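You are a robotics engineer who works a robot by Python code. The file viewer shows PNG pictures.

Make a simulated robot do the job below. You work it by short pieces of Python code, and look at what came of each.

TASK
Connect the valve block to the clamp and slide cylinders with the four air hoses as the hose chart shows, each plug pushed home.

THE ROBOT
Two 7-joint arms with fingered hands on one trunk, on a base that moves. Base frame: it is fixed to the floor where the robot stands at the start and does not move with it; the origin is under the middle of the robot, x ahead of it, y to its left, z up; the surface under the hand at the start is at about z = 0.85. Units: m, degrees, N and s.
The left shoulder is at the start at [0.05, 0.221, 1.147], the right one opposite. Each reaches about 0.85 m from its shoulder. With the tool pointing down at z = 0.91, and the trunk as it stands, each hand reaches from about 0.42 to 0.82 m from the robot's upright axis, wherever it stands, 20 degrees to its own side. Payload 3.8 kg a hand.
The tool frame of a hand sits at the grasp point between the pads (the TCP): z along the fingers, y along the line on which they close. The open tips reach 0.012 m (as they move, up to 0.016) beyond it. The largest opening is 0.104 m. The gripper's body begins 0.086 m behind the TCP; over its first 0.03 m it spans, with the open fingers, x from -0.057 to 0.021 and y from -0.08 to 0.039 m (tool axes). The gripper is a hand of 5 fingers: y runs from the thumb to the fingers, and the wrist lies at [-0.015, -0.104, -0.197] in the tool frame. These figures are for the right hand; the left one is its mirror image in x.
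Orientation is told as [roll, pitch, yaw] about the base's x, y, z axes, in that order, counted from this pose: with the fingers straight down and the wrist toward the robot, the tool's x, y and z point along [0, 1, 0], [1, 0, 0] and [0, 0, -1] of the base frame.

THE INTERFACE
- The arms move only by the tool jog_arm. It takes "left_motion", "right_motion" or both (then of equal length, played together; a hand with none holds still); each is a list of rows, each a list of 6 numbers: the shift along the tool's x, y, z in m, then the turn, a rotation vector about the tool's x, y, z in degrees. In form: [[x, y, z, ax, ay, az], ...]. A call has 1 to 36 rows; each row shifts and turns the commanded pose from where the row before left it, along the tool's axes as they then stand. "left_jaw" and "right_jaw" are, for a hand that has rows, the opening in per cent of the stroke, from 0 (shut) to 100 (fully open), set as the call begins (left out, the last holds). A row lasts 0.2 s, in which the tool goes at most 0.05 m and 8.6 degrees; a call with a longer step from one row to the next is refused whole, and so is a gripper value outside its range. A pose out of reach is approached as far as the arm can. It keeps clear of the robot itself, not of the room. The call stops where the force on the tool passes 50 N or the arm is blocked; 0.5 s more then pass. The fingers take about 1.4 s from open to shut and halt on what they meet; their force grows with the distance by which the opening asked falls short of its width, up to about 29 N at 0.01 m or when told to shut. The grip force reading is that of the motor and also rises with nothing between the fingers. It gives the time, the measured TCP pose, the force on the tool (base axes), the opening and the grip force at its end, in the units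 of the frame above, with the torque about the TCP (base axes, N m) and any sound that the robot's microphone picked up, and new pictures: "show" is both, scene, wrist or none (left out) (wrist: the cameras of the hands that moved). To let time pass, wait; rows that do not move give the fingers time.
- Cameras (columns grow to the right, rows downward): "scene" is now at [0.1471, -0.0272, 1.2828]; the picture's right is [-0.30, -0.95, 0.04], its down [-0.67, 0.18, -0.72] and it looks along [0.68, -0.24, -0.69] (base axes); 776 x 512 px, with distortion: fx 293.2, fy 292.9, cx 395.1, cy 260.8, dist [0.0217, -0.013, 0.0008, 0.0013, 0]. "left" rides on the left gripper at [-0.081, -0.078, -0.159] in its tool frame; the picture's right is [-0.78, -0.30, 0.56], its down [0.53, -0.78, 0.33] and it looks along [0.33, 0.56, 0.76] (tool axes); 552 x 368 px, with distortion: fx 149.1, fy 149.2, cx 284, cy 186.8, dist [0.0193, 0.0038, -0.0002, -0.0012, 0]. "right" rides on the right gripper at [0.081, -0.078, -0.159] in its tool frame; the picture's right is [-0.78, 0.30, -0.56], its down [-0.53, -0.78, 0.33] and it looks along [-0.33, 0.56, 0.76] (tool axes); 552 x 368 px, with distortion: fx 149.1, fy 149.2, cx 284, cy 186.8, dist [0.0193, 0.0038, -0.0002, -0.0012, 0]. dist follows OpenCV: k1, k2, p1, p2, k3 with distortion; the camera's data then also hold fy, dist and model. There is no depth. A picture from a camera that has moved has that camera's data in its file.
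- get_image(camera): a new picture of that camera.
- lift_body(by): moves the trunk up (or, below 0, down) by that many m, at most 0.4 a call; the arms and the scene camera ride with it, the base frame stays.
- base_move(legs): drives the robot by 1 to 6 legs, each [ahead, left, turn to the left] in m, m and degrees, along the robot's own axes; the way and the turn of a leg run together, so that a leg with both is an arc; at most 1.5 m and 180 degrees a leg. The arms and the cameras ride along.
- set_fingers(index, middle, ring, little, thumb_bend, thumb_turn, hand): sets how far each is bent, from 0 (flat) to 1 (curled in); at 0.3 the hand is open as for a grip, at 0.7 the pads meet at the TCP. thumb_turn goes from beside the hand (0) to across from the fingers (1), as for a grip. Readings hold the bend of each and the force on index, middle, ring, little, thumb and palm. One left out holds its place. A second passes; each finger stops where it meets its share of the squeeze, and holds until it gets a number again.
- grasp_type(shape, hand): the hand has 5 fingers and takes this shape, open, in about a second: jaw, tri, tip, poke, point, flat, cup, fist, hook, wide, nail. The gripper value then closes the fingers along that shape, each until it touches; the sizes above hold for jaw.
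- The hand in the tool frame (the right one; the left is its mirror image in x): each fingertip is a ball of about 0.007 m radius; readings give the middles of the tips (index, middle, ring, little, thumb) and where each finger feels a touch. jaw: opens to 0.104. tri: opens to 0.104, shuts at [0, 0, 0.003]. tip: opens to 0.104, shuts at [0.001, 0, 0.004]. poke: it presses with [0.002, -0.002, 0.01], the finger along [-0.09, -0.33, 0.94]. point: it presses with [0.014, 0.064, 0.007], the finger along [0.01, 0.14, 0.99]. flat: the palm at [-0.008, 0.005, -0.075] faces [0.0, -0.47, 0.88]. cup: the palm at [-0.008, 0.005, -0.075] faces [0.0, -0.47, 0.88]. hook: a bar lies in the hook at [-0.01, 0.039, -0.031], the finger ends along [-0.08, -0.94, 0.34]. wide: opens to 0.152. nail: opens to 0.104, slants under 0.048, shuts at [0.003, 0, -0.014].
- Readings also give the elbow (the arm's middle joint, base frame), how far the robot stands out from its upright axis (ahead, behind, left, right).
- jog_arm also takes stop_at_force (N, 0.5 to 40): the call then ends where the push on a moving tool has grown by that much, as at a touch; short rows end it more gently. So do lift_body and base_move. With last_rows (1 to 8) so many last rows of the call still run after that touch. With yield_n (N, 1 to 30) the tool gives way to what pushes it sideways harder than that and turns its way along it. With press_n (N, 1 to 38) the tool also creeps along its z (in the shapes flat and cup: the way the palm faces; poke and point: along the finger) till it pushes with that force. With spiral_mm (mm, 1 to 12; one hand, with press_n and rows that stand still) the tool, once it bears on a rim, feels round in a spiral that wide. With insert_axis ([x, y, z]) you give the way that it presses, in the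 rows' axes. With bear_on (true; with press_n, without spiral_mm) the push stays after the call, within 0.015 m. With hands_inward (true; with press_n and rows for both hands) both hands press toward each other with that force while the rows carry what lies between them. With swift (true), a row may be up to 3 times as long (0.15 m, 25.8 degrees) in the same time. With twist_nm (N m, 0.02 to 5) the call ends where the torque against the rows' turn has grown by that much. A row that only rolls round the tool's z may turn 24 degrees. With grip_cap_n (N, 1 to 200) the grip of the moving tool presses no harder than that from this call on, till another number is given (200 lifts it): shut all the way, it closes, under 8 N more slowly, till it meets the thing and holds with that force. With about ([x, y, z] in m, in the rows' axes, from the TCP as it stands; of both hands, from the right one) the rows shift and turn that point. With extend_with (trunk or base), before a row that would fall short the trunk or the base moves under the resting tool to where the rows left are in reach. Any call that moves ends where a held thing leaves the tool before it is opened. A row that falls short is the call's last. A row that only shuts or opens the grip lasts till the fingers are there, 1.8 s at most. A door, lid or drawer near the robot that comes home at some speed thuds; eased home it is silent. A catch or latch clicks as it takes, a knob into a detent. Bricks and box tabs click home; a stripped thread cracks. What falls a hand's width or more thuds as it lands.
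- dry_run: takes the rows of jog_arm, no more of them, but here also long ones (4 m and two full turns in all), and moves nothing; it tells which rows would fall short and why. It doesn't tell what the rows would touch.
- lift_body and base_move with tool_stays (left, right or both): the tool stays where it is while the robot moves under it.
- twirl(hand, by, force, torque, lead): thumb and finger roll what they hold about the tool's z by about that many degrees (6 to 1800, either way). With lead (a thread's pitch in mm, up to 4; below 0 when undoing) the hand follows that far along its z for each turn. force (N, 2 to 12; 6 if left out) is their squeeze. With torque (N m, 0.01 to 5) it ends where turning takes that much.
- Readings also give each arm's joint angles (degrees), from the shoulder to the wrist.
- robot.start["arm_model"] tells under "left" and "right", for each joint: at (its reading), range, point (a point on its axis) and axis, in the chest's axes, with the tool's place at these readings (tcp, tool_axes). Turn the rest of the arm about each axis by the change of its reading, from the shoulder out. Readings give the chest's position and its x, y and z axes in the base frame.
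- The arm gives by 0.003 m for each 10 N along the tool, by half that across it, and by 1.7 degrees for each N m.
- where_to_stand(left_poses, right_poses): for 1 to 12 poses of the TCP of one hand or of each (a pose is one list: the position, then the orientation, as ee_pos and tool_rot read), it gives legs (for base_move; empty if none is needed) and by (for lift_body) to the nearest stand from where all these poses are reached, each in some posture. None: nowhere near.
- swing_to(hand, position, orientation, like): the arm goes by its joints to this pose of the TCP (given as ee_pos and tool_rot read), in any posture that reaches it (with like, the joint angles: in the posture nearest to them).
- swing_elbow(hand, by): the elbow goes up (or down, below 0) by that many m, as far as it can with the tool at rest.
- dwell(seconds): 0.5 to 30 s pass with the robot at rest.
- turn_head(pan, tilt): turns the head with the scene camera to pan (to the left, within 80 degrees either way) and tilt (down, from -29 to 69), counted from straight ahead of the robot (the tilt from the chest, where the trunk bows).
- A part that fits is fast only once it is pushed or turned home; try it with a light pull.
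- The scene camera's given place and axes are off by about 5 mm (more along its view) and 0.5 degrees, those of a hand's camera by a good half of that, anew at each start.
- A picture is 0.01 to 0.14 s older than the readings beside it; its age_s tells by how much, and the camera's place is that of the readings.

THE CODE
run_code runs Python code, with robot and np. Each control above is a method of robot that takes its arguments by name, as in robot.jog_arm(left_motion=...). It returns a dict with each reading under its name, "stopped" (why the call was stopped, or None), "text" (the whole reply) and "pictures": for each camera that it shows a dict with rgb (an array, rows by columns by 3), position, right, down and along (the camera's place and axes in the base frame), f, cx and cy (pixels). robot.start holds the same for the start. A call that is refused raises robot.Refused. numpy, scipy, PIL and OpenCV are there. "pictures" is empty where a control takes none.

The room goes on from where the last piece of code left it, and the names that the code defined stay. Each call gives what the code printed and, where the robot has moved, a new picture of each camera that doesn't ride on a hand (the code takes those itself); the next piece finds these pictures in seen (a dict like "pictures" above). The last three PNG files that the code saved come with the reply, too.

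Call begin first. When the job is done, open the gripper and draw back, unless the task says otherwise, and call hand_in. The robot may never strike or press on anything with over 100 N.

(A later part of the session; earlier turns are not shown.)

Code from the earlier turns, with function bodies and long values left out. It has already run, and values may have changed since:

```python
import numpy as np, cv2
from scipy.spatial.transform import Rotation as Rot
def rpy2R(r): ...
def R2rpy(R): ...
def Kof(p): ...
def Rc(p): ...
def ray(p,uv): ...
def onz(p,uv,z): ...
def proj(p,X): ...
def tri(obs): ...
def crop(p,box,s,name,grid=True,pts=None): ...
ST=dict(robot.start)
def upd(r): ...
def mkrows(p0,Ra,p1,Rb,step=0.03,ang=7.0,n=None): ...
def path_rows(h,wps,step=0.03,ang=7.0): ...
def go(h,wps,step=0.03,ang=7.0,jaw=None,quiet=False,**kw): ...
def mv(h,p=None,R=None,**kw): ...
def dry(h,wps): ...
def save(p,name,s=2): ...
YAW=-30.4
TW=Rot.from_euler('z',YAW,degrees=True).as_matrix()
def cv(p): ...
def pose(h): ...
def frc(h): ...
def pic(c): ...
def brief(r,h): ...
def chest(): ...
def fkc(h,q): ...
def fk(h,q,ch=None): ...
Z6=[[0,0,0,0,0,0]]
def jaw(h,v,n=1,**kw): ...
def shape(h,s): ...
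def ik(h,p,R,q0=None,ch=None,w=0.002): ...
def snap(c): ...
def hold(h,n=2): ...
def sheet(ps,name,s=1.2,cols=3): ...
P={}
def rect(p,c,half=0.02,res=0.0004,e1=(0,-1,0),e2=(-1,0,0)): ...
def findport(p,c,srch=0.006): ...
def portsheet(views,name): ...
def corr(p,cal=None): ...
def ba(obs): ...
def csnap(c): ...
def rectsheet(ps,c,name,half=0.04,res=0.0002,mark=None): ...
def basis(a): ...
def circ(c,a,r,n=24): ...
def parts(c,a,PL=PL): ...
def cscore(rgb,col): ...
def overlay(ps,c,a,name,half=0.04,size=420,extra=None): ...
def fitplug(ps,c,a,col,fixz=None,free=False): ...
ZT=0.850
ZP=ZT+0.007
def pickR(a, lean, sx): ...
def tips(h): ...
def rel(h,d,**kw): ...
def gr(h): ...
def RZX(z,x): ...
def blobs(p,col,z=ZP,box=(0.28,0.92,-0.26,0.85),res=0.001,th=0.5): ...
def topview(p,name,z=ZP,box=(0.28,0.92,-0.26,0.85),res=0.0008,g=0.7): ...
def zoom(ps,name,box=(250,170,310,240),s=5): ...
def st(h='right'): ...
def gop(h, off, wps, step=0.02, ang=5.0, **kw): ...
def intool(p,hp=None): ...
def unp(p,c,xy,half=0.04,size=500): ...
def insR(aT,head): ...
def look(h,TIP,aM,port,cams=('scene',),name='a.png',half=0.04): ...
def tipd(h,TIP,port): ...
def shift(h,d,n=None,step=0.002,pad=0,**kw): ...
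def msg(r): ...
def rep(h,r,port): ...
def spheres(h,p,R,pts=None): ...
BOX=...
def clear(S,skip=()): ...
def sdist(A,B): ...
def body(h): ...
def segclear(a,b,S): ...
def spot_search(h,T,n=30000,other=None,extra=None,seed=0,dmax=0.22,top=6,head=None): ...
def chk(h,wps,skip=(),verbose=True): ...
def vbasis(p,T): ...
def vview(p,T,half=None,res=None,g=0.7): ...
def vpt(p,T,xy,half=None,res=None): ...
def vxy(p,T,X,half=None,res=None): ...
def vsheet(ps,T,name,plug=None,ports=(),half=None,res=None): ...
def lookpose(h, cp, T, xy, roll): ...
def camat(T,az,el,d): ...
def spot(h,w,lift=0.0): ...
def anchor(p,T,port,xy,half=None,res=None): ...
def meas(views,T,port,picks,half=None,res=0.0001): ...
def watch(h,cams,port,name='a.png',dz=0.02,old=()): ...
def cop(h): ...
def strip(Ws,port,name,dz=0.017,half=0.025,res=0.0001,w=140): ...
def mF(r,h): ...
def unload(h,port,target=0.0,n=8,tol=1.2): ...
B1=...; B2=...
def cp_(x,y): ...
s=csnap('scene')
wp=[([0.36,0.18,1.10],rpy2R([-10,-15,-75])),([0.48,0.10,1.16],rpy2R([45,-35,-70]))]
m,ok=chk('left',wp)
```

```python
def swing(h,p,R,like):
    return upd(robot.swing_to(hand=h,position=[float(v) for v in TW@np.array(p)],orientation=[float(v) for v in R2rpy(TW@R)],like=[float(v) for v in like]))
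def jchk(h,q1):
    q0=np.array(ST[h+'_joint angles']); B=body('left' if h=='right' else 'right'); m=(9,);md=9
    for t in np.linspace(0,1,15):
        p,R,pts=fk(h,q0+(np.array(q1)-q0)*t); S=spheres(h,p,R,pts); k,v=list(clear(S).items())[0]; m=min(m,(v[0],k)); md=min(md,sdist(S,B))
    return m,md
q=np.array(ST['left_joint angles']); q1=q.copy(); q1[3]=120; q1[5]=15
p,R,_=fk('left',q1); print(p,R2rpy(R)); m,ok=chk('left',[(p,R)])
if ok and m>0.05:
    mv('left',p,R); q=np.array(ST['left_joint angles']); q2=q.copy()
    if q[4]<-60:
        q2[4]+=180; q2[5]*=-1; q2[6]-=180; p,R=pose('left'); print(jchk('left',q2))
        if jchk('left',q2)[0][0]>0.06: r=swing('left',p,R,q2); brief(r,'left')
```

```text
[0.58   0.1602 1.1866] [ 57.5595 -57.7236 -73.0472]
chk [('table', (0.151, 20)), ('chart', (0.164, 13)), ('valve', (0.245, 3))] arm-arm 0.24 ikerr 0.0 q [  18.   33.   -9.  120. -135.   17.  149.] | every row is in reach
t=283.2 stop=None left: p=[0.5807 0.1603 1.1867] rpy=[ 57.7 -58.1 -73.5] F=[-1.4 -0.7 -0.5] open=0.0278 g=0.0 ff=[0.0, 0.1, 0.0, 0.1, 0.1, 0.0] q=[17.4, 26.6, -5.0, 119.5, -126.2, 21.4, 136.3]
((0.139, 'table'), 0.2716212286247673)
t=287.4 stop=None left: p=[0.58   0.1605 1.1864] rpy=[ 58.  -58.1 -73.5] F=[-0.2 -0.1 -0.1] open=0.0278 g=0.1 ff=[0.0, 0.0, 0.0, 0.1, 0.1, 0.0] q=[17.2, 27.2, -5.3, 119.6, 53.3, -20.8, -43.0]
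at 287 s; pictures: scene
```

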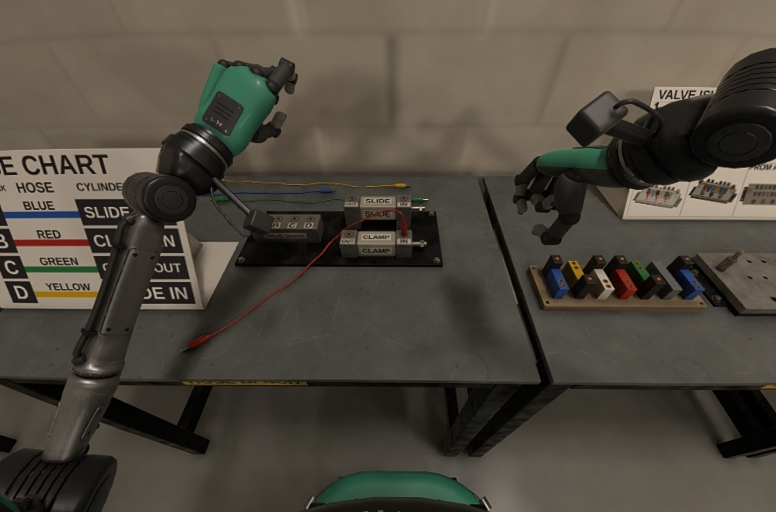

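```python
wp=[([0.48,0.08,1.22],rpy2R([45,-40,-70]))]; chk('left',wp); go('left',wp)
mv('right',[0.42,-0.22,1.15],rpy2R([0,0,0]))
def basepose():
    x,y,hd=ST['robot x, y, heading']; return (TW.T@np.array([x,y,0]))[:2],hd-YAW
def status():
    print('base',basepose(),'chest',chest()[0],ST['trunk travel left (down, up)'])
    for h in('left','right'): print(h,pose(h)[0],np.round(R2rpy(pose(h)[1])),ST[h+'_joint angles'],list(clear(body(h)).items())[:3])
    print('arm-arm',round(sdist(body('left'),body('right')),3))
def drive_chk(d,dz=0):
    for h in('left','right'):
        S=body(h); S[:,:3]+=[d[0],d[1],dz]; print(h,list(clear(S).items())[:3])
drive_chk([0.09,0.13],-0.1)
r=upd(robot.base_move(legs=[[0,0.13,0],[0.09,0,0]])); print(r['stopped'],msg(r))
r=upd(robot.lift_body(by=-0.10)); print(r['stopped'],msg(r)); status()
```

```text
chk [('table', (0.119, 20)), ('chart', (0.197, 13)), ('foot', (0.233, 20))] arm-arm 0.188 ikerr 0.0 q [ 28.  24. -10. 139.  38. -62. -23.] | every row is in reach
t=288.8 stop=None left: p=[0.4781 0.0813 1.2209] rpy=[ 44.9 -39.9 -70.1] F=[ 0.3  0.4 -0.7] open=0.0278 g=0.0 ff=[0.0, 0.0, 0.0, 0.0, 0.0, 0.0] q=[27.7, 24.0, -9.8, 139.5, 38.1, -62.8, -23.2]
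t=289.7 stop=None right: p=[ 0.4202 -0.219   1.151 ] rpy=[-0.2 -0.1 -0. ] F=[ 0.   0.6 -1.3] open=0.031 g=0.0 ff=[0.1, 0.0, 0.1, 0.1, 0.1, 0.0] q=[68.2, 65.1, -39.0, 131.2, 67.4, -97.7, 53.2]
left [('table', (-0.016, 20)), ('foot', (0.108, 20)), ('chart', (0.108, 20))]
right [('other', (0.146, 20)), ('clamp', (0.162, 0)), ('rod1', (0.171, 0))]
None 
None 
base (array([0.0959, 0.1307]), 0.0) chest [0.1083 0.1303 1.1312] [-0.204, 0.252]
left [0.5771 0.2105 1.1113] [ 43. -40. -69.] [34.1, 37.6, -13.0, 143.8, 38.4, -57.8, -10.0] [('table', (0.003, 20)), ('foot', (0.1, 20)), ('chart', (0.101, 20))]
right [ 0.5123 -0.0894  1.0513] [-0. -0. -0.] [62.8, 60.6, -23.6, 136.4, 66.2, -106.5, 52.7] [('other', (0.097, 20)), ('table', (0.135, 20)), ('clamp', (0.161, 0))]
arm-arm 0.189
at 294 s; pictures: scene
```

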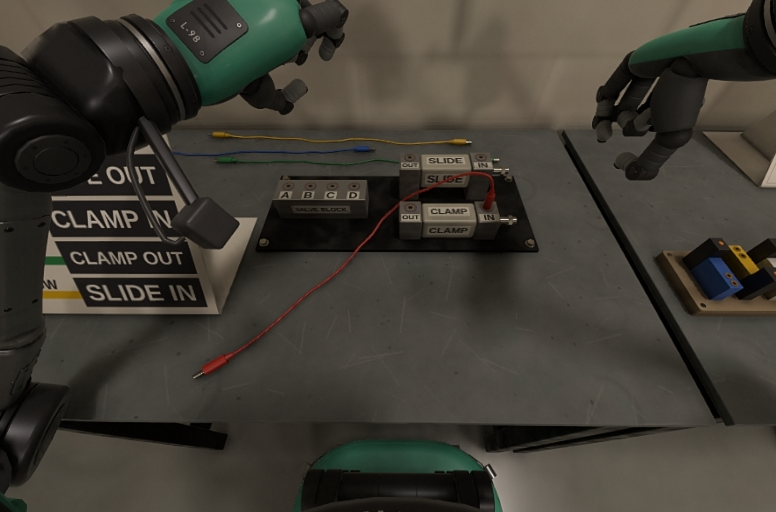

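```python
print(TW.T@np.array(ST['left_elbow']),ST['left_ft_force'])
r=upd(robot.swing_elbow(hand='left',by=0.10)); print(r['stopped'],msg(r)); print(TW.T@np.array(ST['left_elbow'])); status()
```

```text
[0.2765 0.5223 0.9231] [0.5, -0.2, 1.0]
None 
[0.2679 0.6003 1.0155]
base (array([0.0959, 0.1307]), 0.0) chest [0.1089 0.1311 1.1318] [-0.204, 0.252]
left [0.5766 0.21   1.1075] [ 43. -39. -69.] [46.2, 60.5, -27.3, 143.7, 34.4, -44.1, 12.9] [('table', (0.098, 20)), ('chart', (0.105, 12)), ('foot', (0.161, 20))]
right [ 0.5125 -0.0896  1.0504] [-0. -0. -0.] [62.5, 60.7, -23.7, 136.4, 66.0, -106.2, 52.7] [('other', (0.097, 20)), ('table', (0.135, 20)), ('clamp', (0.161, 0))]
arm-arm 0.189
at 295 s; pictures: scene
```

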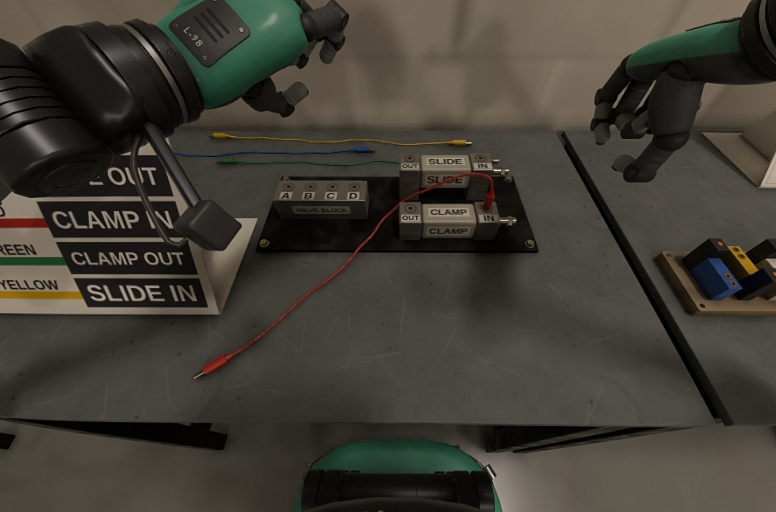

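```python
def armclear(h,S=None):
    S=body(h) if S is None else S; k,v=list(clear(S[11:]).items())[0]; return v[0],k,v[1]+11
def safe(h,wps,off=np.zeros(3),mn=0.012,hand=0.004,chunk=0.07,cang=18,step=0.025,ang=6,**kw):
    o='left' if h=='right' else 'right'; r=None
    for c1,R1 in wps:
        p,R=pose(h); c=p+R@off; c1=c if c1 is None else np.array(c1,float); R1=R if R1 is None else R1
        w=Rot.from_matrix(R.T@R1).as_rotvec(); n=max(1,int(np.ceil(max(np.linalg.norm(c1-c)/chunk,np.degrees(np.linalg.norm(w))/cang))))
        for i in range(1,n+1):
            Ri_=R@Rot.from_rotvec(w*i/n).as_matrix(); ci=c+(c1-c)*i/n
            for tr in range(3):
                q,e1,e2,pts=ik(h,ci-Ri_@off,Ri_); S=spheres(h,ci-Ri_@off,Ri_,pts); ac=armclear(h,S)
                if ac[0]<mn+0.015 and ac[1] in('table','other') and ac[2]>=19 and tr<2:
                    upd(robot.swing_elbow(hand=h,by=0.04)); print('  elbow up',ac); continue
                break
            hc=list(clear(S[:11]).items())[0]; sd=sdist(S,body(o))
            if ac[0]<mn or hc[1][0]<hand or sd<0.01:
                print('ABORT',ac,hc,sd,'at',ci,np.round(R2rpy(Ri_)),np.round(q)); return False
            r=gop(h,off,[(ci,Ri_)],step=step,ang=ang,quiet=True,**kw)
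            if r['stopped'] or 'out of reach' in r['text']: return False
    p,R=pose(h); print(h,'p',p+R@off,np.round(R2rpy(R),1),'q',ST[h+'_joint angles'],'clr',armclear(h),round(sdist(body(h),body(o)),3),'ff',ST[h+'_finger forces']); return True
shape('right','tip'); jaw('right',27)
cg=np.array([0.785,-0.06,ZP])
Rg=pickR([0,-1,0],0,-1)
if safe('right',[([0.70,-0.13,1.02],Rg),([0.80,-0.11,0.93],Rg)]):
    hold('right'); W=[csnap('right'),csnap('scene')]
    c,a,_=fitplug(W[:1],cg,[0,-1,0],'green',fixz=ZT+0.0063); print(c,a); overlay(W,c,a,'a.png'); save(W[0],'b.png',2)
```

```text
right p [ 0.801  -0.1087  0.9294] [-0.3  0.2  0.2] q [76.2, 30.7, -46.2, 66.6, 43.9, -74.1, 21.9] clr (0.052, 'other', 20) 0.227 ff [0.0, 0.0, 0.0, 0.0, 0.0, 0.0]
[ 0.7847 -0.06    0.8563] [-0.017  -0.9999  0.    ]
at 304 s; pictures: scene, a.png, b.png
```

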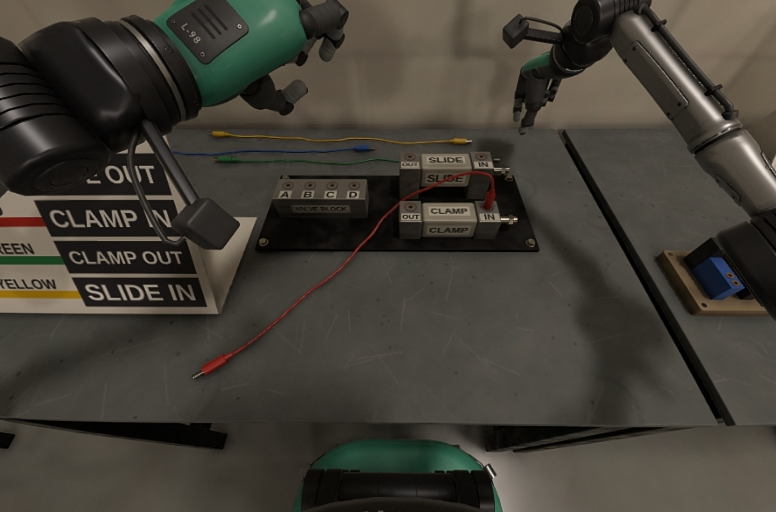

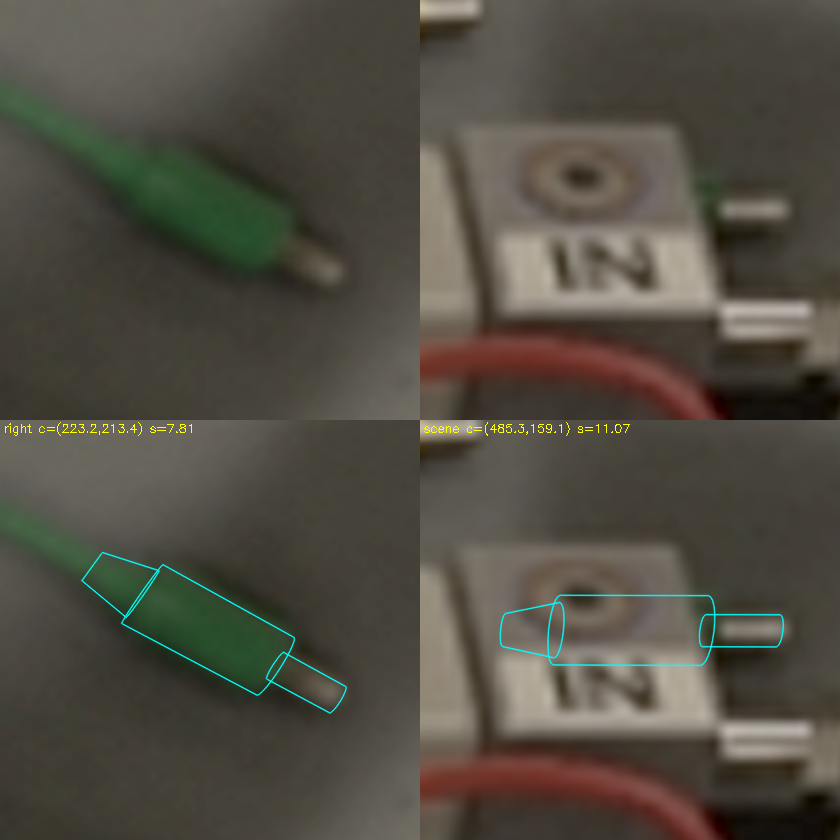

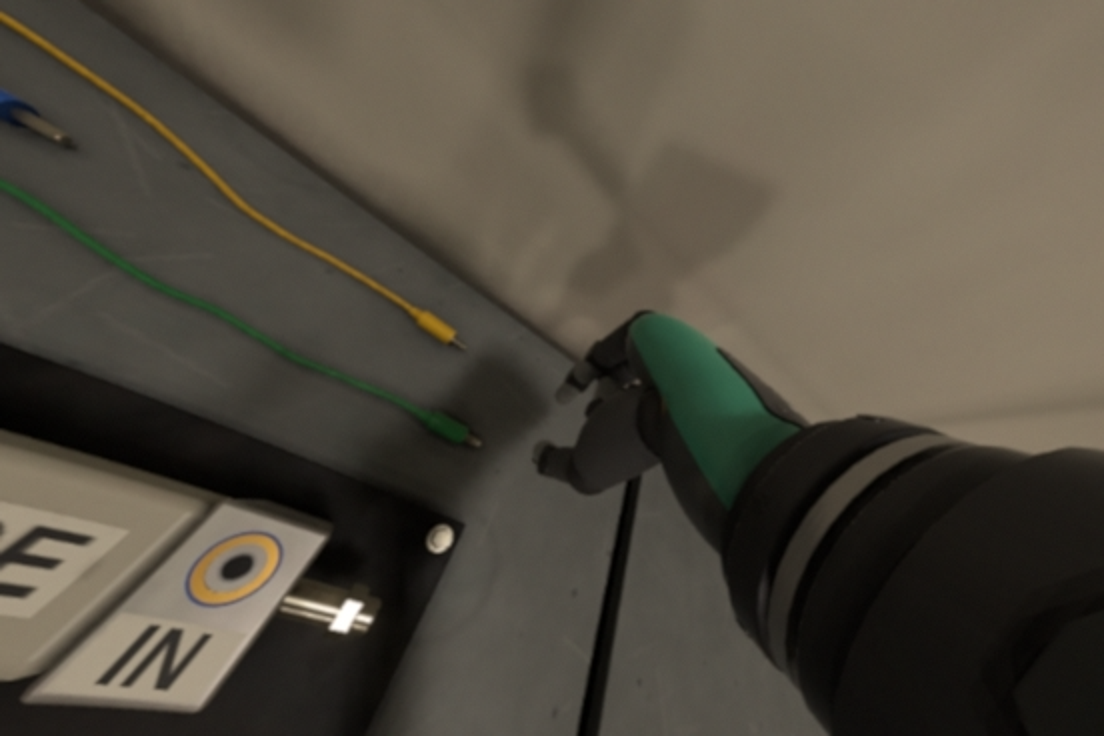

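```python
ZP=ZT+0.0063
OFF={('right','tip'):np.array([0.0008,-0.0005,0.003]),('right','nail'):np.array([0.0028,-0.0008,-0.0145])}
for s_ in('tip','nail'): OFF[('left',s_)]=OFF[('right',s_)]*[-1,1,1]
def grab(h,c,a,lean,back=0.0,cap=8,sx=None,lift=0.012):
    sx=sx or (-1 if h=='right' else 1); off=OFF[(h,ST[h+'_shape'])]; Rg=pickR(a,lean,sx); g=np.array(c)-np.array(a)*back
    if not safe(h,[(g+[0,0,0.03],Rg)],off): return None
    gop(h,off,[(g+[0,0,0.010],Rg)],step=0.007,quiet=True,stop_at_force=4); hold(h)
    p,R=pose(h); e=g-(p+R@off); print('err',np.round(e*1000,1))
    if np.linalg.norm(e[:2])>0.0012: shift(h,[e[0]*0.7,e[1]*0.7,0],pad=1)
    r=shift(h,[0,0,-0.014],step=0.002,stop_at_force=2.0); print('touch z',tips(h)[[0,4],2],r['stopped'] is not None,r[h+'_finger forces'])
    W0=csnap(h); p,R=pose(h); dn=[float(v) for v in R.T@np.array([0,0,-1.])]
    if max(tips(h)[[0,4],2])>ZP+0.0055: print('too high'); return None
    r=upd(robot.jog_arm(**{h+'_motion':Z6*8,h+'_jaw':0},grip_cap_n=cap,press_n=3,insert_axis=dn)); st(h); W1=csnap(h)
    r=shift(h,[0,0,lift],step=0.004,pad=2); st(h); W2=csnap(h)
    zoom([W0,W1,W2],'g.png',box=(250,170,310,240) if h=='right' else (258,170,318,240),s=6)
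    return Rg,off,Rg.T@np.array(a)
def putdown(h,off,op=27):
    p,R=pose(h); c=p+R@off
    if c[2]>ZP+0.012: gop(h,off,[([c[0],c[1],ZP+0.008],None)],step=0.008,quiet=True,stop_at_force=3)
    r=shift(h,[0,0,-0.010],step=0.002,stop_at_force=1.5); shift(h,[0,0,0.001],pad=1)
    jaw(h,op); shift(h,[0,0,0.04],step=0.008)
G=grab('right',c,a,0,cap=10)
```

```text
right p [ 0.7851 -0.0605  0.8852] [-0.2 -0.1 -1.1] q [71.1, 28.6, -48.6, 72.8, 38.1, -73.7, 31.2] clr (0.035, 'other', 20) 0.19 ff [0.0, 0.0, 0.0, 0.1, 0.0, 0.0]
err [ -0.2   0.8 -10.1]
touch z [0.8583 0.8597] True [1.0, 0.0, 0.0, 0.0, 0.1, 0.0]
311.9 None 0.0101 9.5 [11.6, 0.0, 0.0, 0.0, 9.4, 0.0] [[0.0002, 0.0062, 0.0056], None, None, None, [-0.0001, -0.0077, 0.0037]]
313.0 None 0.0101 11.2 [8.8, 0.0, 0.1, 0.1, 8.6, 0.0] [[0.0008, 0.0048, 0.0043], None, None, None, [-0.0002, -0.0084, 0.0036]]
at 313 s; pictures: scene, g.png
```

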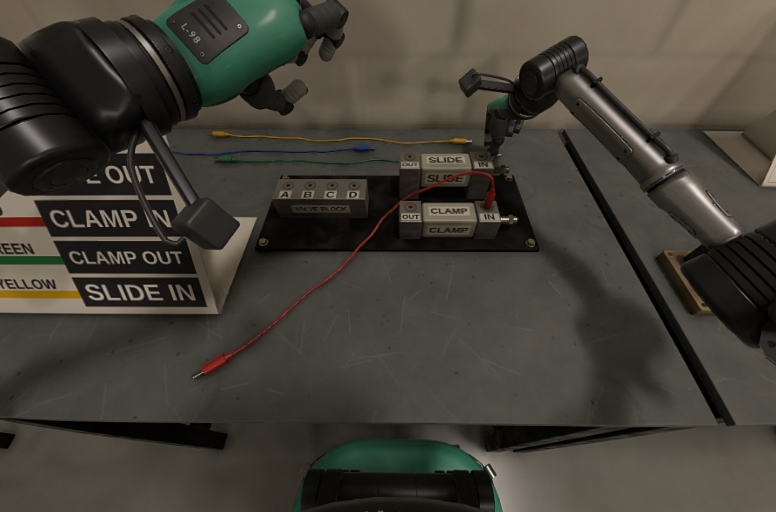

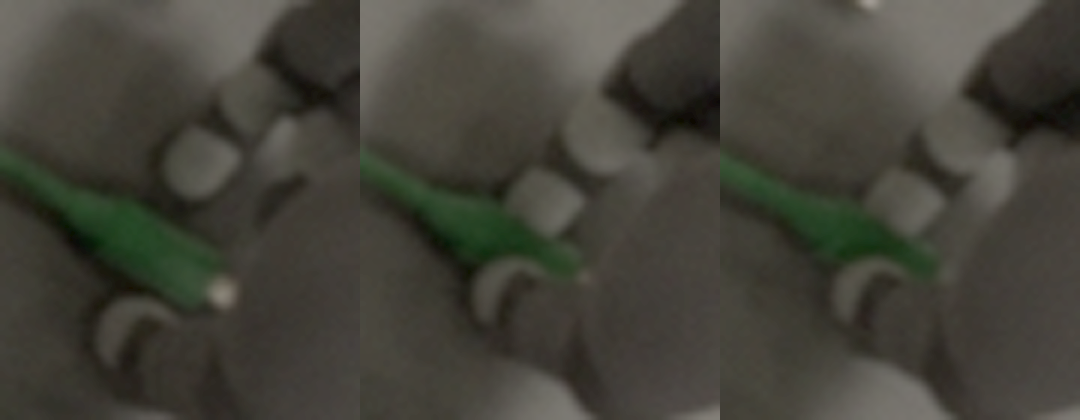

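```python
r=upd(robot.swing_elbow(hand='right',by=0.04)); st()
off=G[1]
ok=safe('right',[([0.832,-0.185,ZP+0.012],pickR([0,-1,0],0,-1))],off,hand=0.002,step=0.012); st()
if ok:
    putdown('right',off)
    safe('right',[([0.81,-0.20,0.93],pickR([0,-1,0],10,-1))]); shape('right','nail'); jaw('right',26)
    hold('right'); W=[csnap('right'),csnap('scene')]
    c,a,_=fitplug(W[:1],np.array([0.832,-0.185,ZP]),[0,-1,0],'green',fixz=ZP); print(c,a); overlay(W,c,a,'a.png')
```

```text
314.1 None 0.0101 9.6 [8.6, 0.0, 0.0, 0.0, 8.5, 0.0] [[0.0011, 0.0052, 0.0038], None, None, None, [-0.0001, -0.0079, 0.0047]]
right p [ 0.8321 -0.1844  0.869 ] [-0.2 -0.3  0.1] q [81.8, 32.6, -59.9, 47.3, 58.4, -57.4, 11.2] clr (0.05, 'wall', 11) 0.318 ff [8.7, 0.0, 0.0, 0.0, 9.0, 0.1]
317.5 None 0.0091 9.5 [8.7, 0.0, 0.0, 0.0, 9.0, 0.1] [[0.001, 0.0048, 0.0041], None, None, None, [-0.0003, -0.0073, 0.0043]]
right p [ 0.81   -0.2004  0.9304] [-10.3   0.1  -0.4] q [86.6, 38.7, -64.6, 60.8, 52.0, -67.3, 17.4] clr (0.072, 'wall', 11) 0.287 ff [0.0, 0.0, 0.0, 0.0, 0.0, 0.1]
[ 0.8321 -0.1838  0.8563] [ 0.0311 -0.9995  0.    ]
at 327 s; pictures: scene, a.png
```

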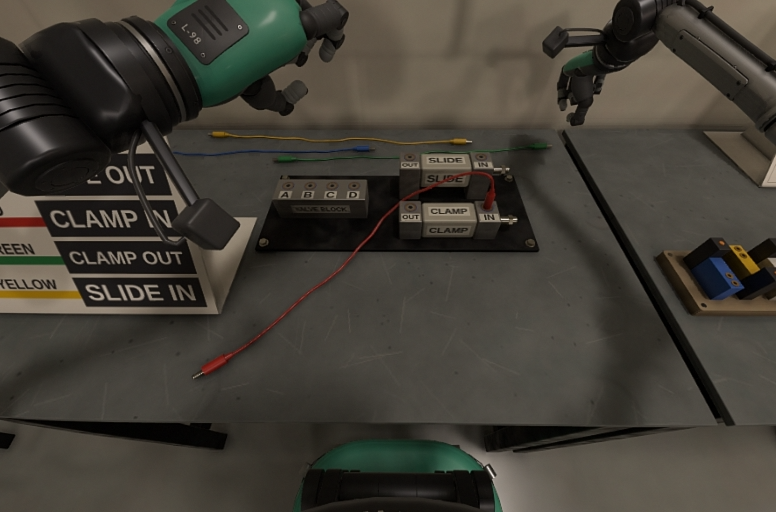

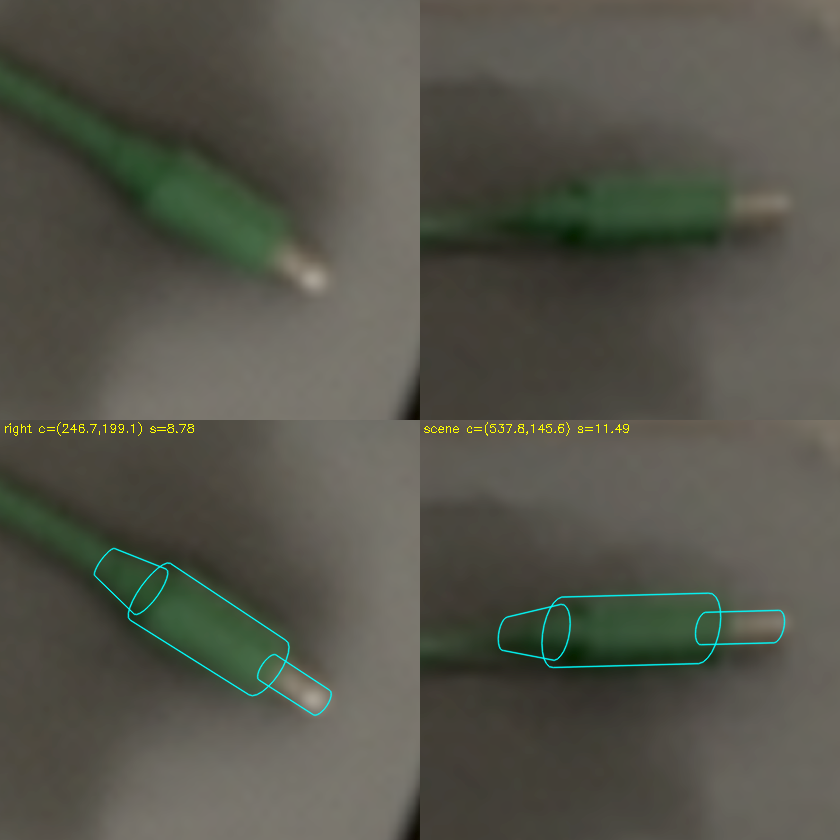

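```python
def addplug(k): BOX['plug'+k]=(list(P[k]+[-0.007,-0.007,0]),list(P[k]+[0.007,0.007,0.04]))
addplug('CI')
Rg=pickR(a,39,-1); off=OFF[('right','nail')]; g=c-a*0.005
chk('right',[(g+[0,0,0.03]-Rg@off,Rg),(g-Rg@off,Rg)],skip=('table',))
G=grab('right',c,a,39,back=0.005)
if G: r=jaw('right',0,n=3,grip_cap_n=22); st()
```

```text
chk [('slide', (0.008, 15)), ('rod2', (0.023, 15)), ('wall', (0.036, 4))] arm-arm 0.264 ikerr 0.0 q [ 84.  24. -80.  49.  27. -64.  24.] | every row is in reach
right p [ 0.8332 -0.179   0.8849] [-39.   -0.5   1.7] q [85.8, 25.6, -78.5, 51.6, 27.1, -66.7, 22.2] clr (0.015, 'slide', 15) 0.265 ff [0.0, 0.1, 0.1, 0.0, 0.1, 0.1]
err [  0.9  -0.5 -11.6]
touch z [0.8581 0.8592] True [1.1, 0.1, 0.0, 0.0, 0.0, 0.0]
335.0 None 0.0086 7.6 [9.3, 0.0, 0.1, 0.0, 6.8, 0.0] [[0.0023, 0.0061, -0.0091], None, None, None, [0.0011, -0.0079, -0.0117]]
336.1 None 0.0082 3.6 [3.5, 0.0, 0.1, 0.1, 3.5, 0.0] [[0.0024, 0.0058, -0.0112], None, None, None, [0.0036, -0.0088, -0.0131]]
336.9 None 0.0072 10.4 [8.1, 0.1, 0.0, 0.1, 8.1, 0.1] [[0.0015, 0.0058, -0.01], None, None, None, [0.002, -0.008, -0.0107]]
at 337 s; pictures: scene, g.png
```

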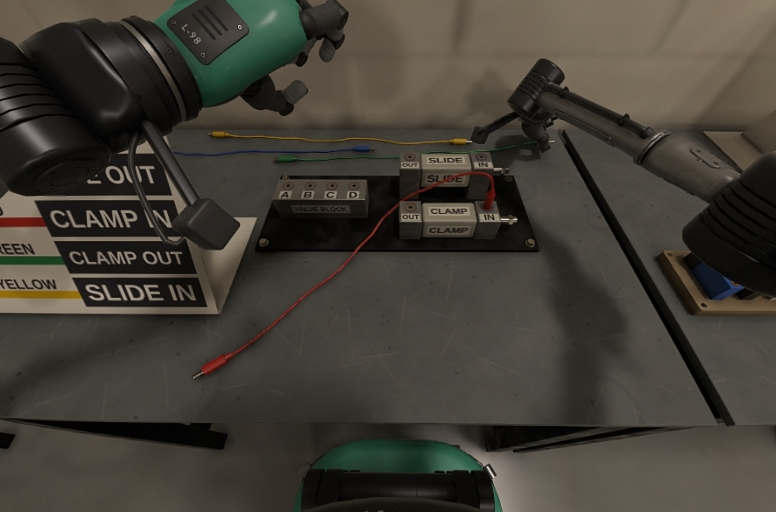

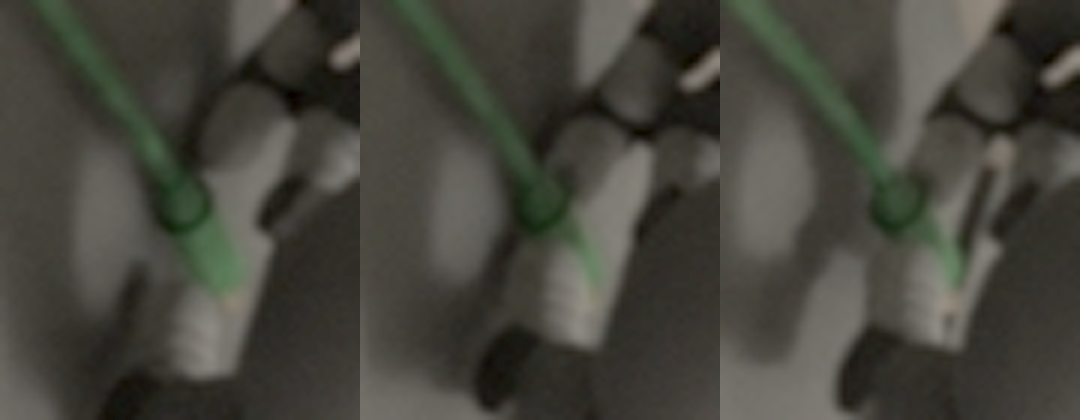

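```python
def cmask(p,col):
    f=p['rgb'].astype(np.float32); r,g,b=f[...,0],f[...,1],f[...,2]
    return {'red':(r>g*1.5)&(r>b*1.5)&(r>45),'green':(g>r*1.18)&(g>b*1.12)&(g>35),'blue':(b>r*1.35)&(b>g*1.1)&(b>45),'yellow':(r>b*1.9)&(g>b*1.5)&(r>70)&(g>r*0.6)}[col]
def trace(views,col,box=((0.3,0.92),(-0.25,0.5),(0.85,1.03)),res=0.003,tol=1.0):
    g=np.stack(np.meshgrid(*[np.arange(a,b,res) for a,b in box],indexing='ij'),-1).reshape(-1,3)
    for p in views:
        dt=cv2.distanceTransform((~cmask(p,col)).astype(np.uint8),cv2.DIST_L2,3); H,W=dt.shape
        Xc=(g-p['position'])@Rc(p).T; z=np.maximum(Xc[:,2],1e-3); x,y=Xc[:,0]/z,Xc[:,1]/z; r2=x*x+y*y; d=p['dist']; k=1+d[0]*r2+d[1]*r2*r2
        u=np.round((x*k+2*d[2]*x*y+d[3]*(r2+2*x*x))*p['f']+p['cx']); v=np.round((y*k+d[2]*(r2+2*y*y)+2*d[3]*x*y)*p['fy']+p['cy'])
        ins=(Xc[:,2]>0.02)&(u>=0)&(u<W)&(v>=0)&(v<H)&(r2<5); keep=~ins if p['cam']!='scene' else np.zeros(len(g),bool)
        keep[ins]=dt[v[ins].astype(int),u[ins].astype(int)]<=tol+0.001*p['f']/z[ins]; g=g[keep]
    return g
s2=csnap('scene'); l2=csnap('left'); save(l2,'a.png',2)
RH=trace([s2,s,l2],'red'); print(len(RH))
for v in np.arange(-0.03,0.36,0.02):
    m=np.abs(RH[:,1]-v)<0.005
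    if m.any(): print(round(v,2),RH[m].mean(0),RH[m].std(0)[[0,2]])
```

```text
9243
-0.03 [ 0.607 -0.028  0.908] [0.0057 0.0094]
-0.01 [ 0.6356 -0.0104  0.9214] [0.0424 0.024 ]
0.01 [0.6405 0.0093 0.9326] [0.0264 0.0223]
0.03 [0.6211 0.0289 0.9454] [0.0227 0.0195]
0.05 [0.6088 0.0501 0.9477] [0.025  0.0227]
0.07 [0.6188 0.0695 0.9278] [0.0161 0.0165]
0.09 [0.6204 0.0889 0.9154] [0.0178 0.0176]
0.11 [0.6198 0.1099 0.9027] [0.012 0.013]
0.13 [0.6117 0.1309 0.888 ] [0.0066 0.009 ]
0.15 [0.5995 0.1489 0.8784] [0.008  0.0089]
0.17 [0.5709 0.1699 0.8675] [0.0068 0.0074]
0.19 [0.5306 0.1904 0.8733] [0.0194 0.0154]
0.21 [0.5081 0.2089 0.8676] [0.0168 0.0131]
0.23 [0.4799 0.23   0.8688] [0.0152 0.0139]
0.25 [0.4627 0.2495 0.8677] [0.0134 0.0124]
0.27 [0.4409 0.269  0.868 ] [0.0155 0.0129]
0.29 [0.4261 0.2895 0.8585] [0.0081 0.0064]
0.31 [0.3466 0.3118 0.9141] [0.016  0.0189]
0.33 [0.3577 0.3293 0.8864] [0.0176 0.0209]
0.35 [0.3557 0.35   0.8717] [0.0108 0.0132]
at 337 s; pictures: a.png
```

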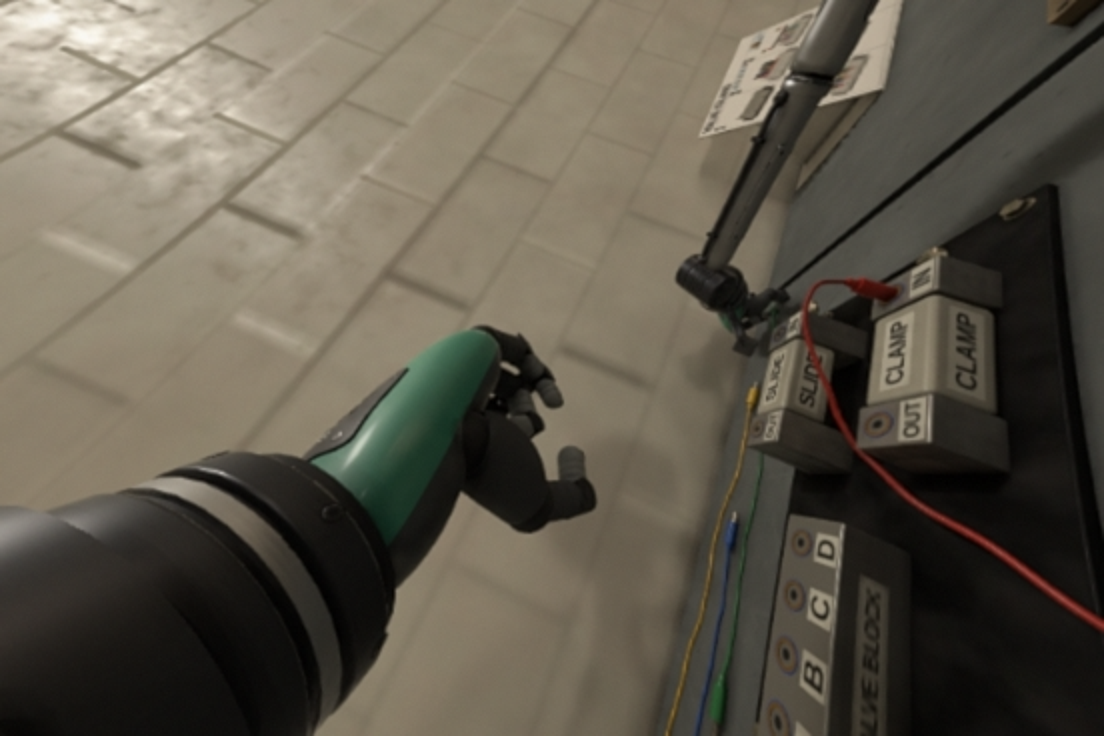

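```python
off=G[1]; aM=G[2].copy(); aM=Rot.from_euler('y',-3,degrees=True).apply(aM); print(aM)
TIP=off+np.array([0.0017,0,0.003])+aM*0.033
ok=safe('right',[([0.825,-0.16,0.93],rpy2R([-25,0,0])),([0.77,-0.05,1.0],rpy2R([25,0,-10]))],off,ang=4); st()
def chest_at(b,z,hd=0):
    t=np.radians(np.interp(z,[1.05,1.131,1.151,1.233,1.38],[13.7,9.2,8.1,3.6,0])); du=np.interp(z,[1.05,1.131,1.151,1.233,1.38],[0.035,0.0125,0.007,-0.013,-0.03])
    Rz=Rot.from_euler('z',hd,degrees=True).as_matrix(); return np.array([b[0],b[1],z])+Rz@[du,0,0],Rz@Rot.from_euler('y',t).as_matrix()
SEED={'left':[[25,25,-25,95,30,-10,-40],[60,40,-70,80,20,20,10],[15,0,-5,95,20,-15,-55]],'right':[[30,18,-50,95,-20,-60,135],[70,30,-60,70,30,-70,40],[30,50,-45,110,60,-30,50]]}
def best_ik(h,p,R,ch,other=None,seeds=None):
    best=None
    for s_ in seeds or SEED[h]:
        q,e1,e2,pts=ik(h,p,R,s_,ch)
        if e1>0.001 or e2>0.5: continue
        S=spheres(h,p,R,pts); m=armclear(h,S); sc=min(m[0],sdist(S,other) if other is not None else 9)
        if best is None or sc>best[0]: best=(sc,q,S,m)
    return best
def spotopts(h,T,azs,ch,other,els=(15,24),d=0.17,verbose=True):
    out={}
    for az in azs:
        C=[]
        for el in els:
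            for xy in [(0.9,-0.5),(0.9,-0.15),(0.5,-0.6),(1.1,-0.7)]:
                xy=(xy[0]*(1 if h=='left' else -1),xy[1])
                for roll in (-40,-20,0,20,40):
                    w=lookpose(h,camat(T,az,el,d),T,xy,roll); S=spheres(h,*w)
                    m=min(list(clear(S).values())[0][0],sdist(S,other))
                    if m>0.015: C.append((m,el,xy,roll,w))
        C.sort(key=lambda c:-c[0]); B=None
        for m,el,xy,roll,w in C[:5]:
            b=best_ik(h,*w,ch,other)
            if b and (B is None or min(m,b[0])>B[0]): B=(min(m,b[0]),el,xy,roll,w,b[1],b[3])
        if B:
            out[az]=B[4]
            if verbose: print(' az',az,'clr',round(B[0],3),'el',B[1],B[2],B[3],B[4][0],np.round(R2rpy(B[4][1])),np.round(B[5]),B[6])
    return out
Ri=insR(aM,40); T=P['CO']+[0,0,0.01]
for b,z in [((0.096,0.13),1.23),((0.02,0.0),1.21)]:
    ch=chest_at(b,z); br=best_ik('right',P['CO']+[0,0,0.008]-Ri@TIP,Ri,ch); print(b,z,br[0],np.round(br[1]))
    spotopts('left',T,[95,110,125,140,155],ch,br[2])
```

```text
[-0.809   0.      0.5878]
right p [ 0.7717 -0.0516  0.9998] [ 25.2  -0.1 -10.3] q [76.1, 39.3, -48.4, 82.0, 58.0, -69.1, 49.9] clr (0.052, 'other', 20) 0.211 ff [8.8, 0.1, 0.0, 0.0, 9.0, 0.0]
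342.5 None 0.0068 10.3 [8.8, 0.1, 0.0, 0.0, 9.0, 0.0] [[0.0027, 0.0045, -0.0102], None, None, None, [0.0026, -0.0079, -0.0111]]
(0.096, 0.13) 1.23 0.04 [ 23.  24. -53. 115. -23. -75. 129.]
 az 95 clr 0.024 el 24 (0.9, -0.15) 0 [0.6616 0.0914 1.0353] [  69.  -29. -137.] [  38.   -7.    2.   71.   85.  -88. -130.] (0.024, 'chart', 19)
 az 110 clr 0.041 el 24 (0.5, -0.6) 40 [0.6626 0.1105 1.0412] [  84.    4. -114.] [  31.   28.  -36.  103.   80.  -32. -129.] (0.044, 'chart', 14)
 az 125 clr 0.058 el 24 (0.5, -0.6) 20 [0.6844 0.1595 1.0145] [ 70.  -7. -90.] [ 34.  34. -44. 108.  29. -26. -56.] (0.058, 'chart', 14)
 az 140 clr 0.063 el 24 (0.9, -0.5) 0 [0.6686 0.1994 1.0192] [ 62. -30. -71.] [ 11.  17. -22. 114.  12. -25. -42.] (0.063, 'chart', 14)
 az 155 clr 0.043 el 15 (0.9, -0.15) -20 [0.6337 0.2007 1.0091] [ 60. -49. -64.] [ -4.   4. -17. 116.  16.  -7. -49.] (0.075, 'table', 15)
(0.02, 0.0) 1.21 0.04 [ 40.  -1. -57.  86. -26. -75. 129.]
 az 95 clr 0.045 el 24 (0.9, -0.15) 0 [0.6616 0.0914 1.0353] [  69.  -29. -137.] [  63.    3.   19.   36.   78. -101. -142.] (0.045, 'chart', 19)
 az 110 clr 0.041 el 24 (0.5, -0.6) 40 [0.6626 0.1105 1.0412] [  84.    4. -114.] [ 72.  53. -78.  87. -14.  27.  -3.] (0.044, 'chart', 14)
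 az 125 clr 0.058 el 24 (0.5, -0.6) 20 [0.6844 0.1595 1.0145] [ 70.  -7. -90.] [  35.   35.  -25.   93.   77.  -32. -104.] (0.058, 'chart', 14)
 az 140 clr 0.063 el 24 (0.9, -0.5) 0 [0.6686 0.1994 1.0192] [ 62. -30. -71.] [ 29.  44. -28. 101.  39. -12. -40.] (0.063, 'chart', 14)
 az 155 clr 0.043 el 15 (0.9, -0.15) -20 [0.6337 0.2007 1.0091] [ 60. -49. -64.] [ 11.  30. -13. 106.  33.  -2. -37.] (0.075, 'table', 15)
at 343 s; pictures: scene
```

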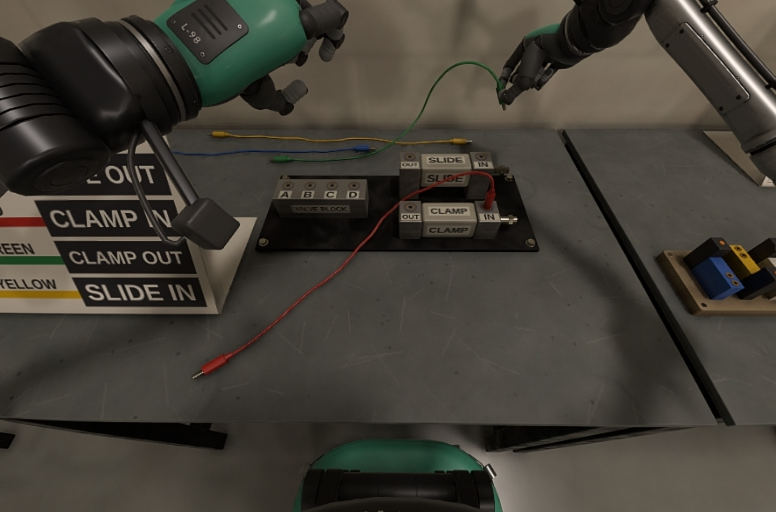

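```python
r=upd(robot.lift_body(by=0.10,tool_stays='right')); print(r['stopped'],msg(r)); st()
safe('left',[([0.60,0.30,1.24],rpy2R([50,-35,-65]))])
ok=safe('right',[([0.75,0.10,0.99],insR(aM,65)),([0.68,0.15,0.98],insR(aM,50)),([0.60,0.125,0.96],insR(aM,40))],TIP,ang=4); st()
s=csnap('scene')
```

```text
None 
347.5 None 0.007 9.5 [8.9, 0.0, 0.0, 0.1, 8.8, 0.0] [[0.0002, 0.005, -0.0103], None, None, None, [0.0017, -0.0077, -0.0102]]
left p [0.6005 0.3012 1.2407] [ 49.7 -35.4 -64.9] q [39.4, 68.9, -19.4, 135.4, 42.8, -40.2, 3.8] clr (0.147, 'chart', 12) 0.29 ff [0.0, 0.1, 0.1, 0.0, 0.0, 0.0]
right p [0.5999 0.1263 0.962 ] [ 53.8  -0.2 -49.9] q [29.4, 20.5, -53.6, 116.9, -19.5, -82.1, 125.1] clr (0.068, 'table', 20) 0.148 ff [13.4, 0.1, 0.0, 0.0, 13.4, 0.1]
357.2 None 0.0063 10.7 [13.4, 0.1, 0.0, 0.0, 13.4, 0.1] [[0.0012, 0.0039, -0.0084], None, None, None, [0.0012, -0.0083, -0.0088]]
at 357 s; pictures: scene
```

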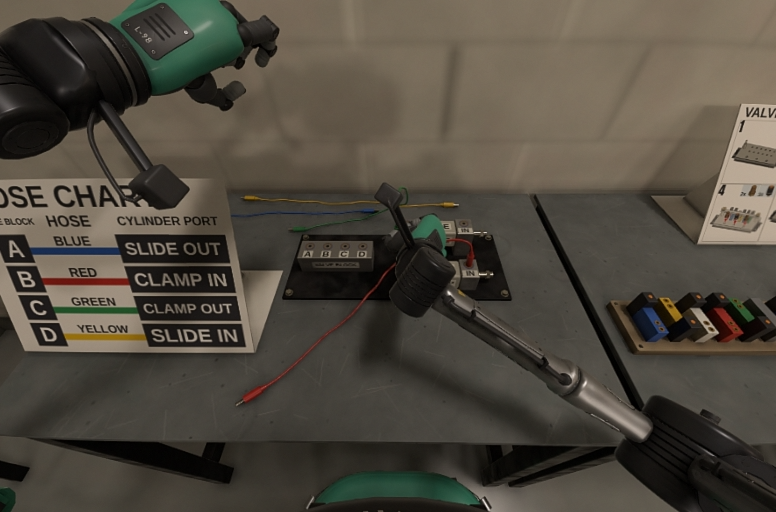

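```python
tgt=P['CO']; T=tgt+[0,0,0.01]
safe('right',[(tgt+[0,0,0.012],insR(aM,40))],TIP,step=0.01); st()
SA=lookpose('left',camat(T,150,18,0.17),T,(0.9,-0.4),-5)
SB=lookpose('left',camat(T,112,24,0.17),T,(0.6,-0.6),30)
def spot(h,w,up=0.0):
    wps=[(w[0]+[0,0,up],w[1]),w] if up else [w]
    ok=safe(h,wps,mn=0.015); hold(h); return csnap(h)
WB=spot('left',SB,up=0.06); WA=spot('left',SA)
W=watch('right',[],tgt,dz=0.026,old=[WB,WA]); sheet([WB,WA],'b.png',1.4,2)
```

```text
right p [0.5952 0.107  0.9133] [ 54.    0.2 -49.9] q [24.5, 25.1, -54.1, 115.0, -22.1, -74.9, 130.1] clr (0.043, 'clamp', 11) 0.184 ff [9.3, 0.0, 0.0, 0.1, 9.3, 0.0]
361.7 None 0.0066 9.7 [9.3, 0.0, 0.0, 0.1, 9.3, 0.0] [[0.0005, 0.0045, -0.0107], None, None, None, [-0.0001, -0.0077, -0.008]]
left p [0.6757 0.1239 1.0385] [  79.4   -5.4 -109.8] q [70.8, 46.1, -86.7, 100.4, 49.8, 5.0, -57.3] clr (0.033, 'chart', 14) 0.058 ff [0.0, 0.1, 0.1, 0.0, 0.0, 0.1]
left p [0.6432 0.2079 1.0161] [ 64.1 -38.  -64.7] q [-1.9, -0.6, -14.2, 116.7, 15.0, -16.7, -61.2] clr (0.084, 'table', 15) 0.05 ff [0.0, 0.0, 0.0, 0.0, 0.0, 0.1]
model tip-port [-3.4 -2.  10.7] axis [-0.0034  0.004  -1.    ]
at 371 s; pictures: scene, a.png, b.png
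```

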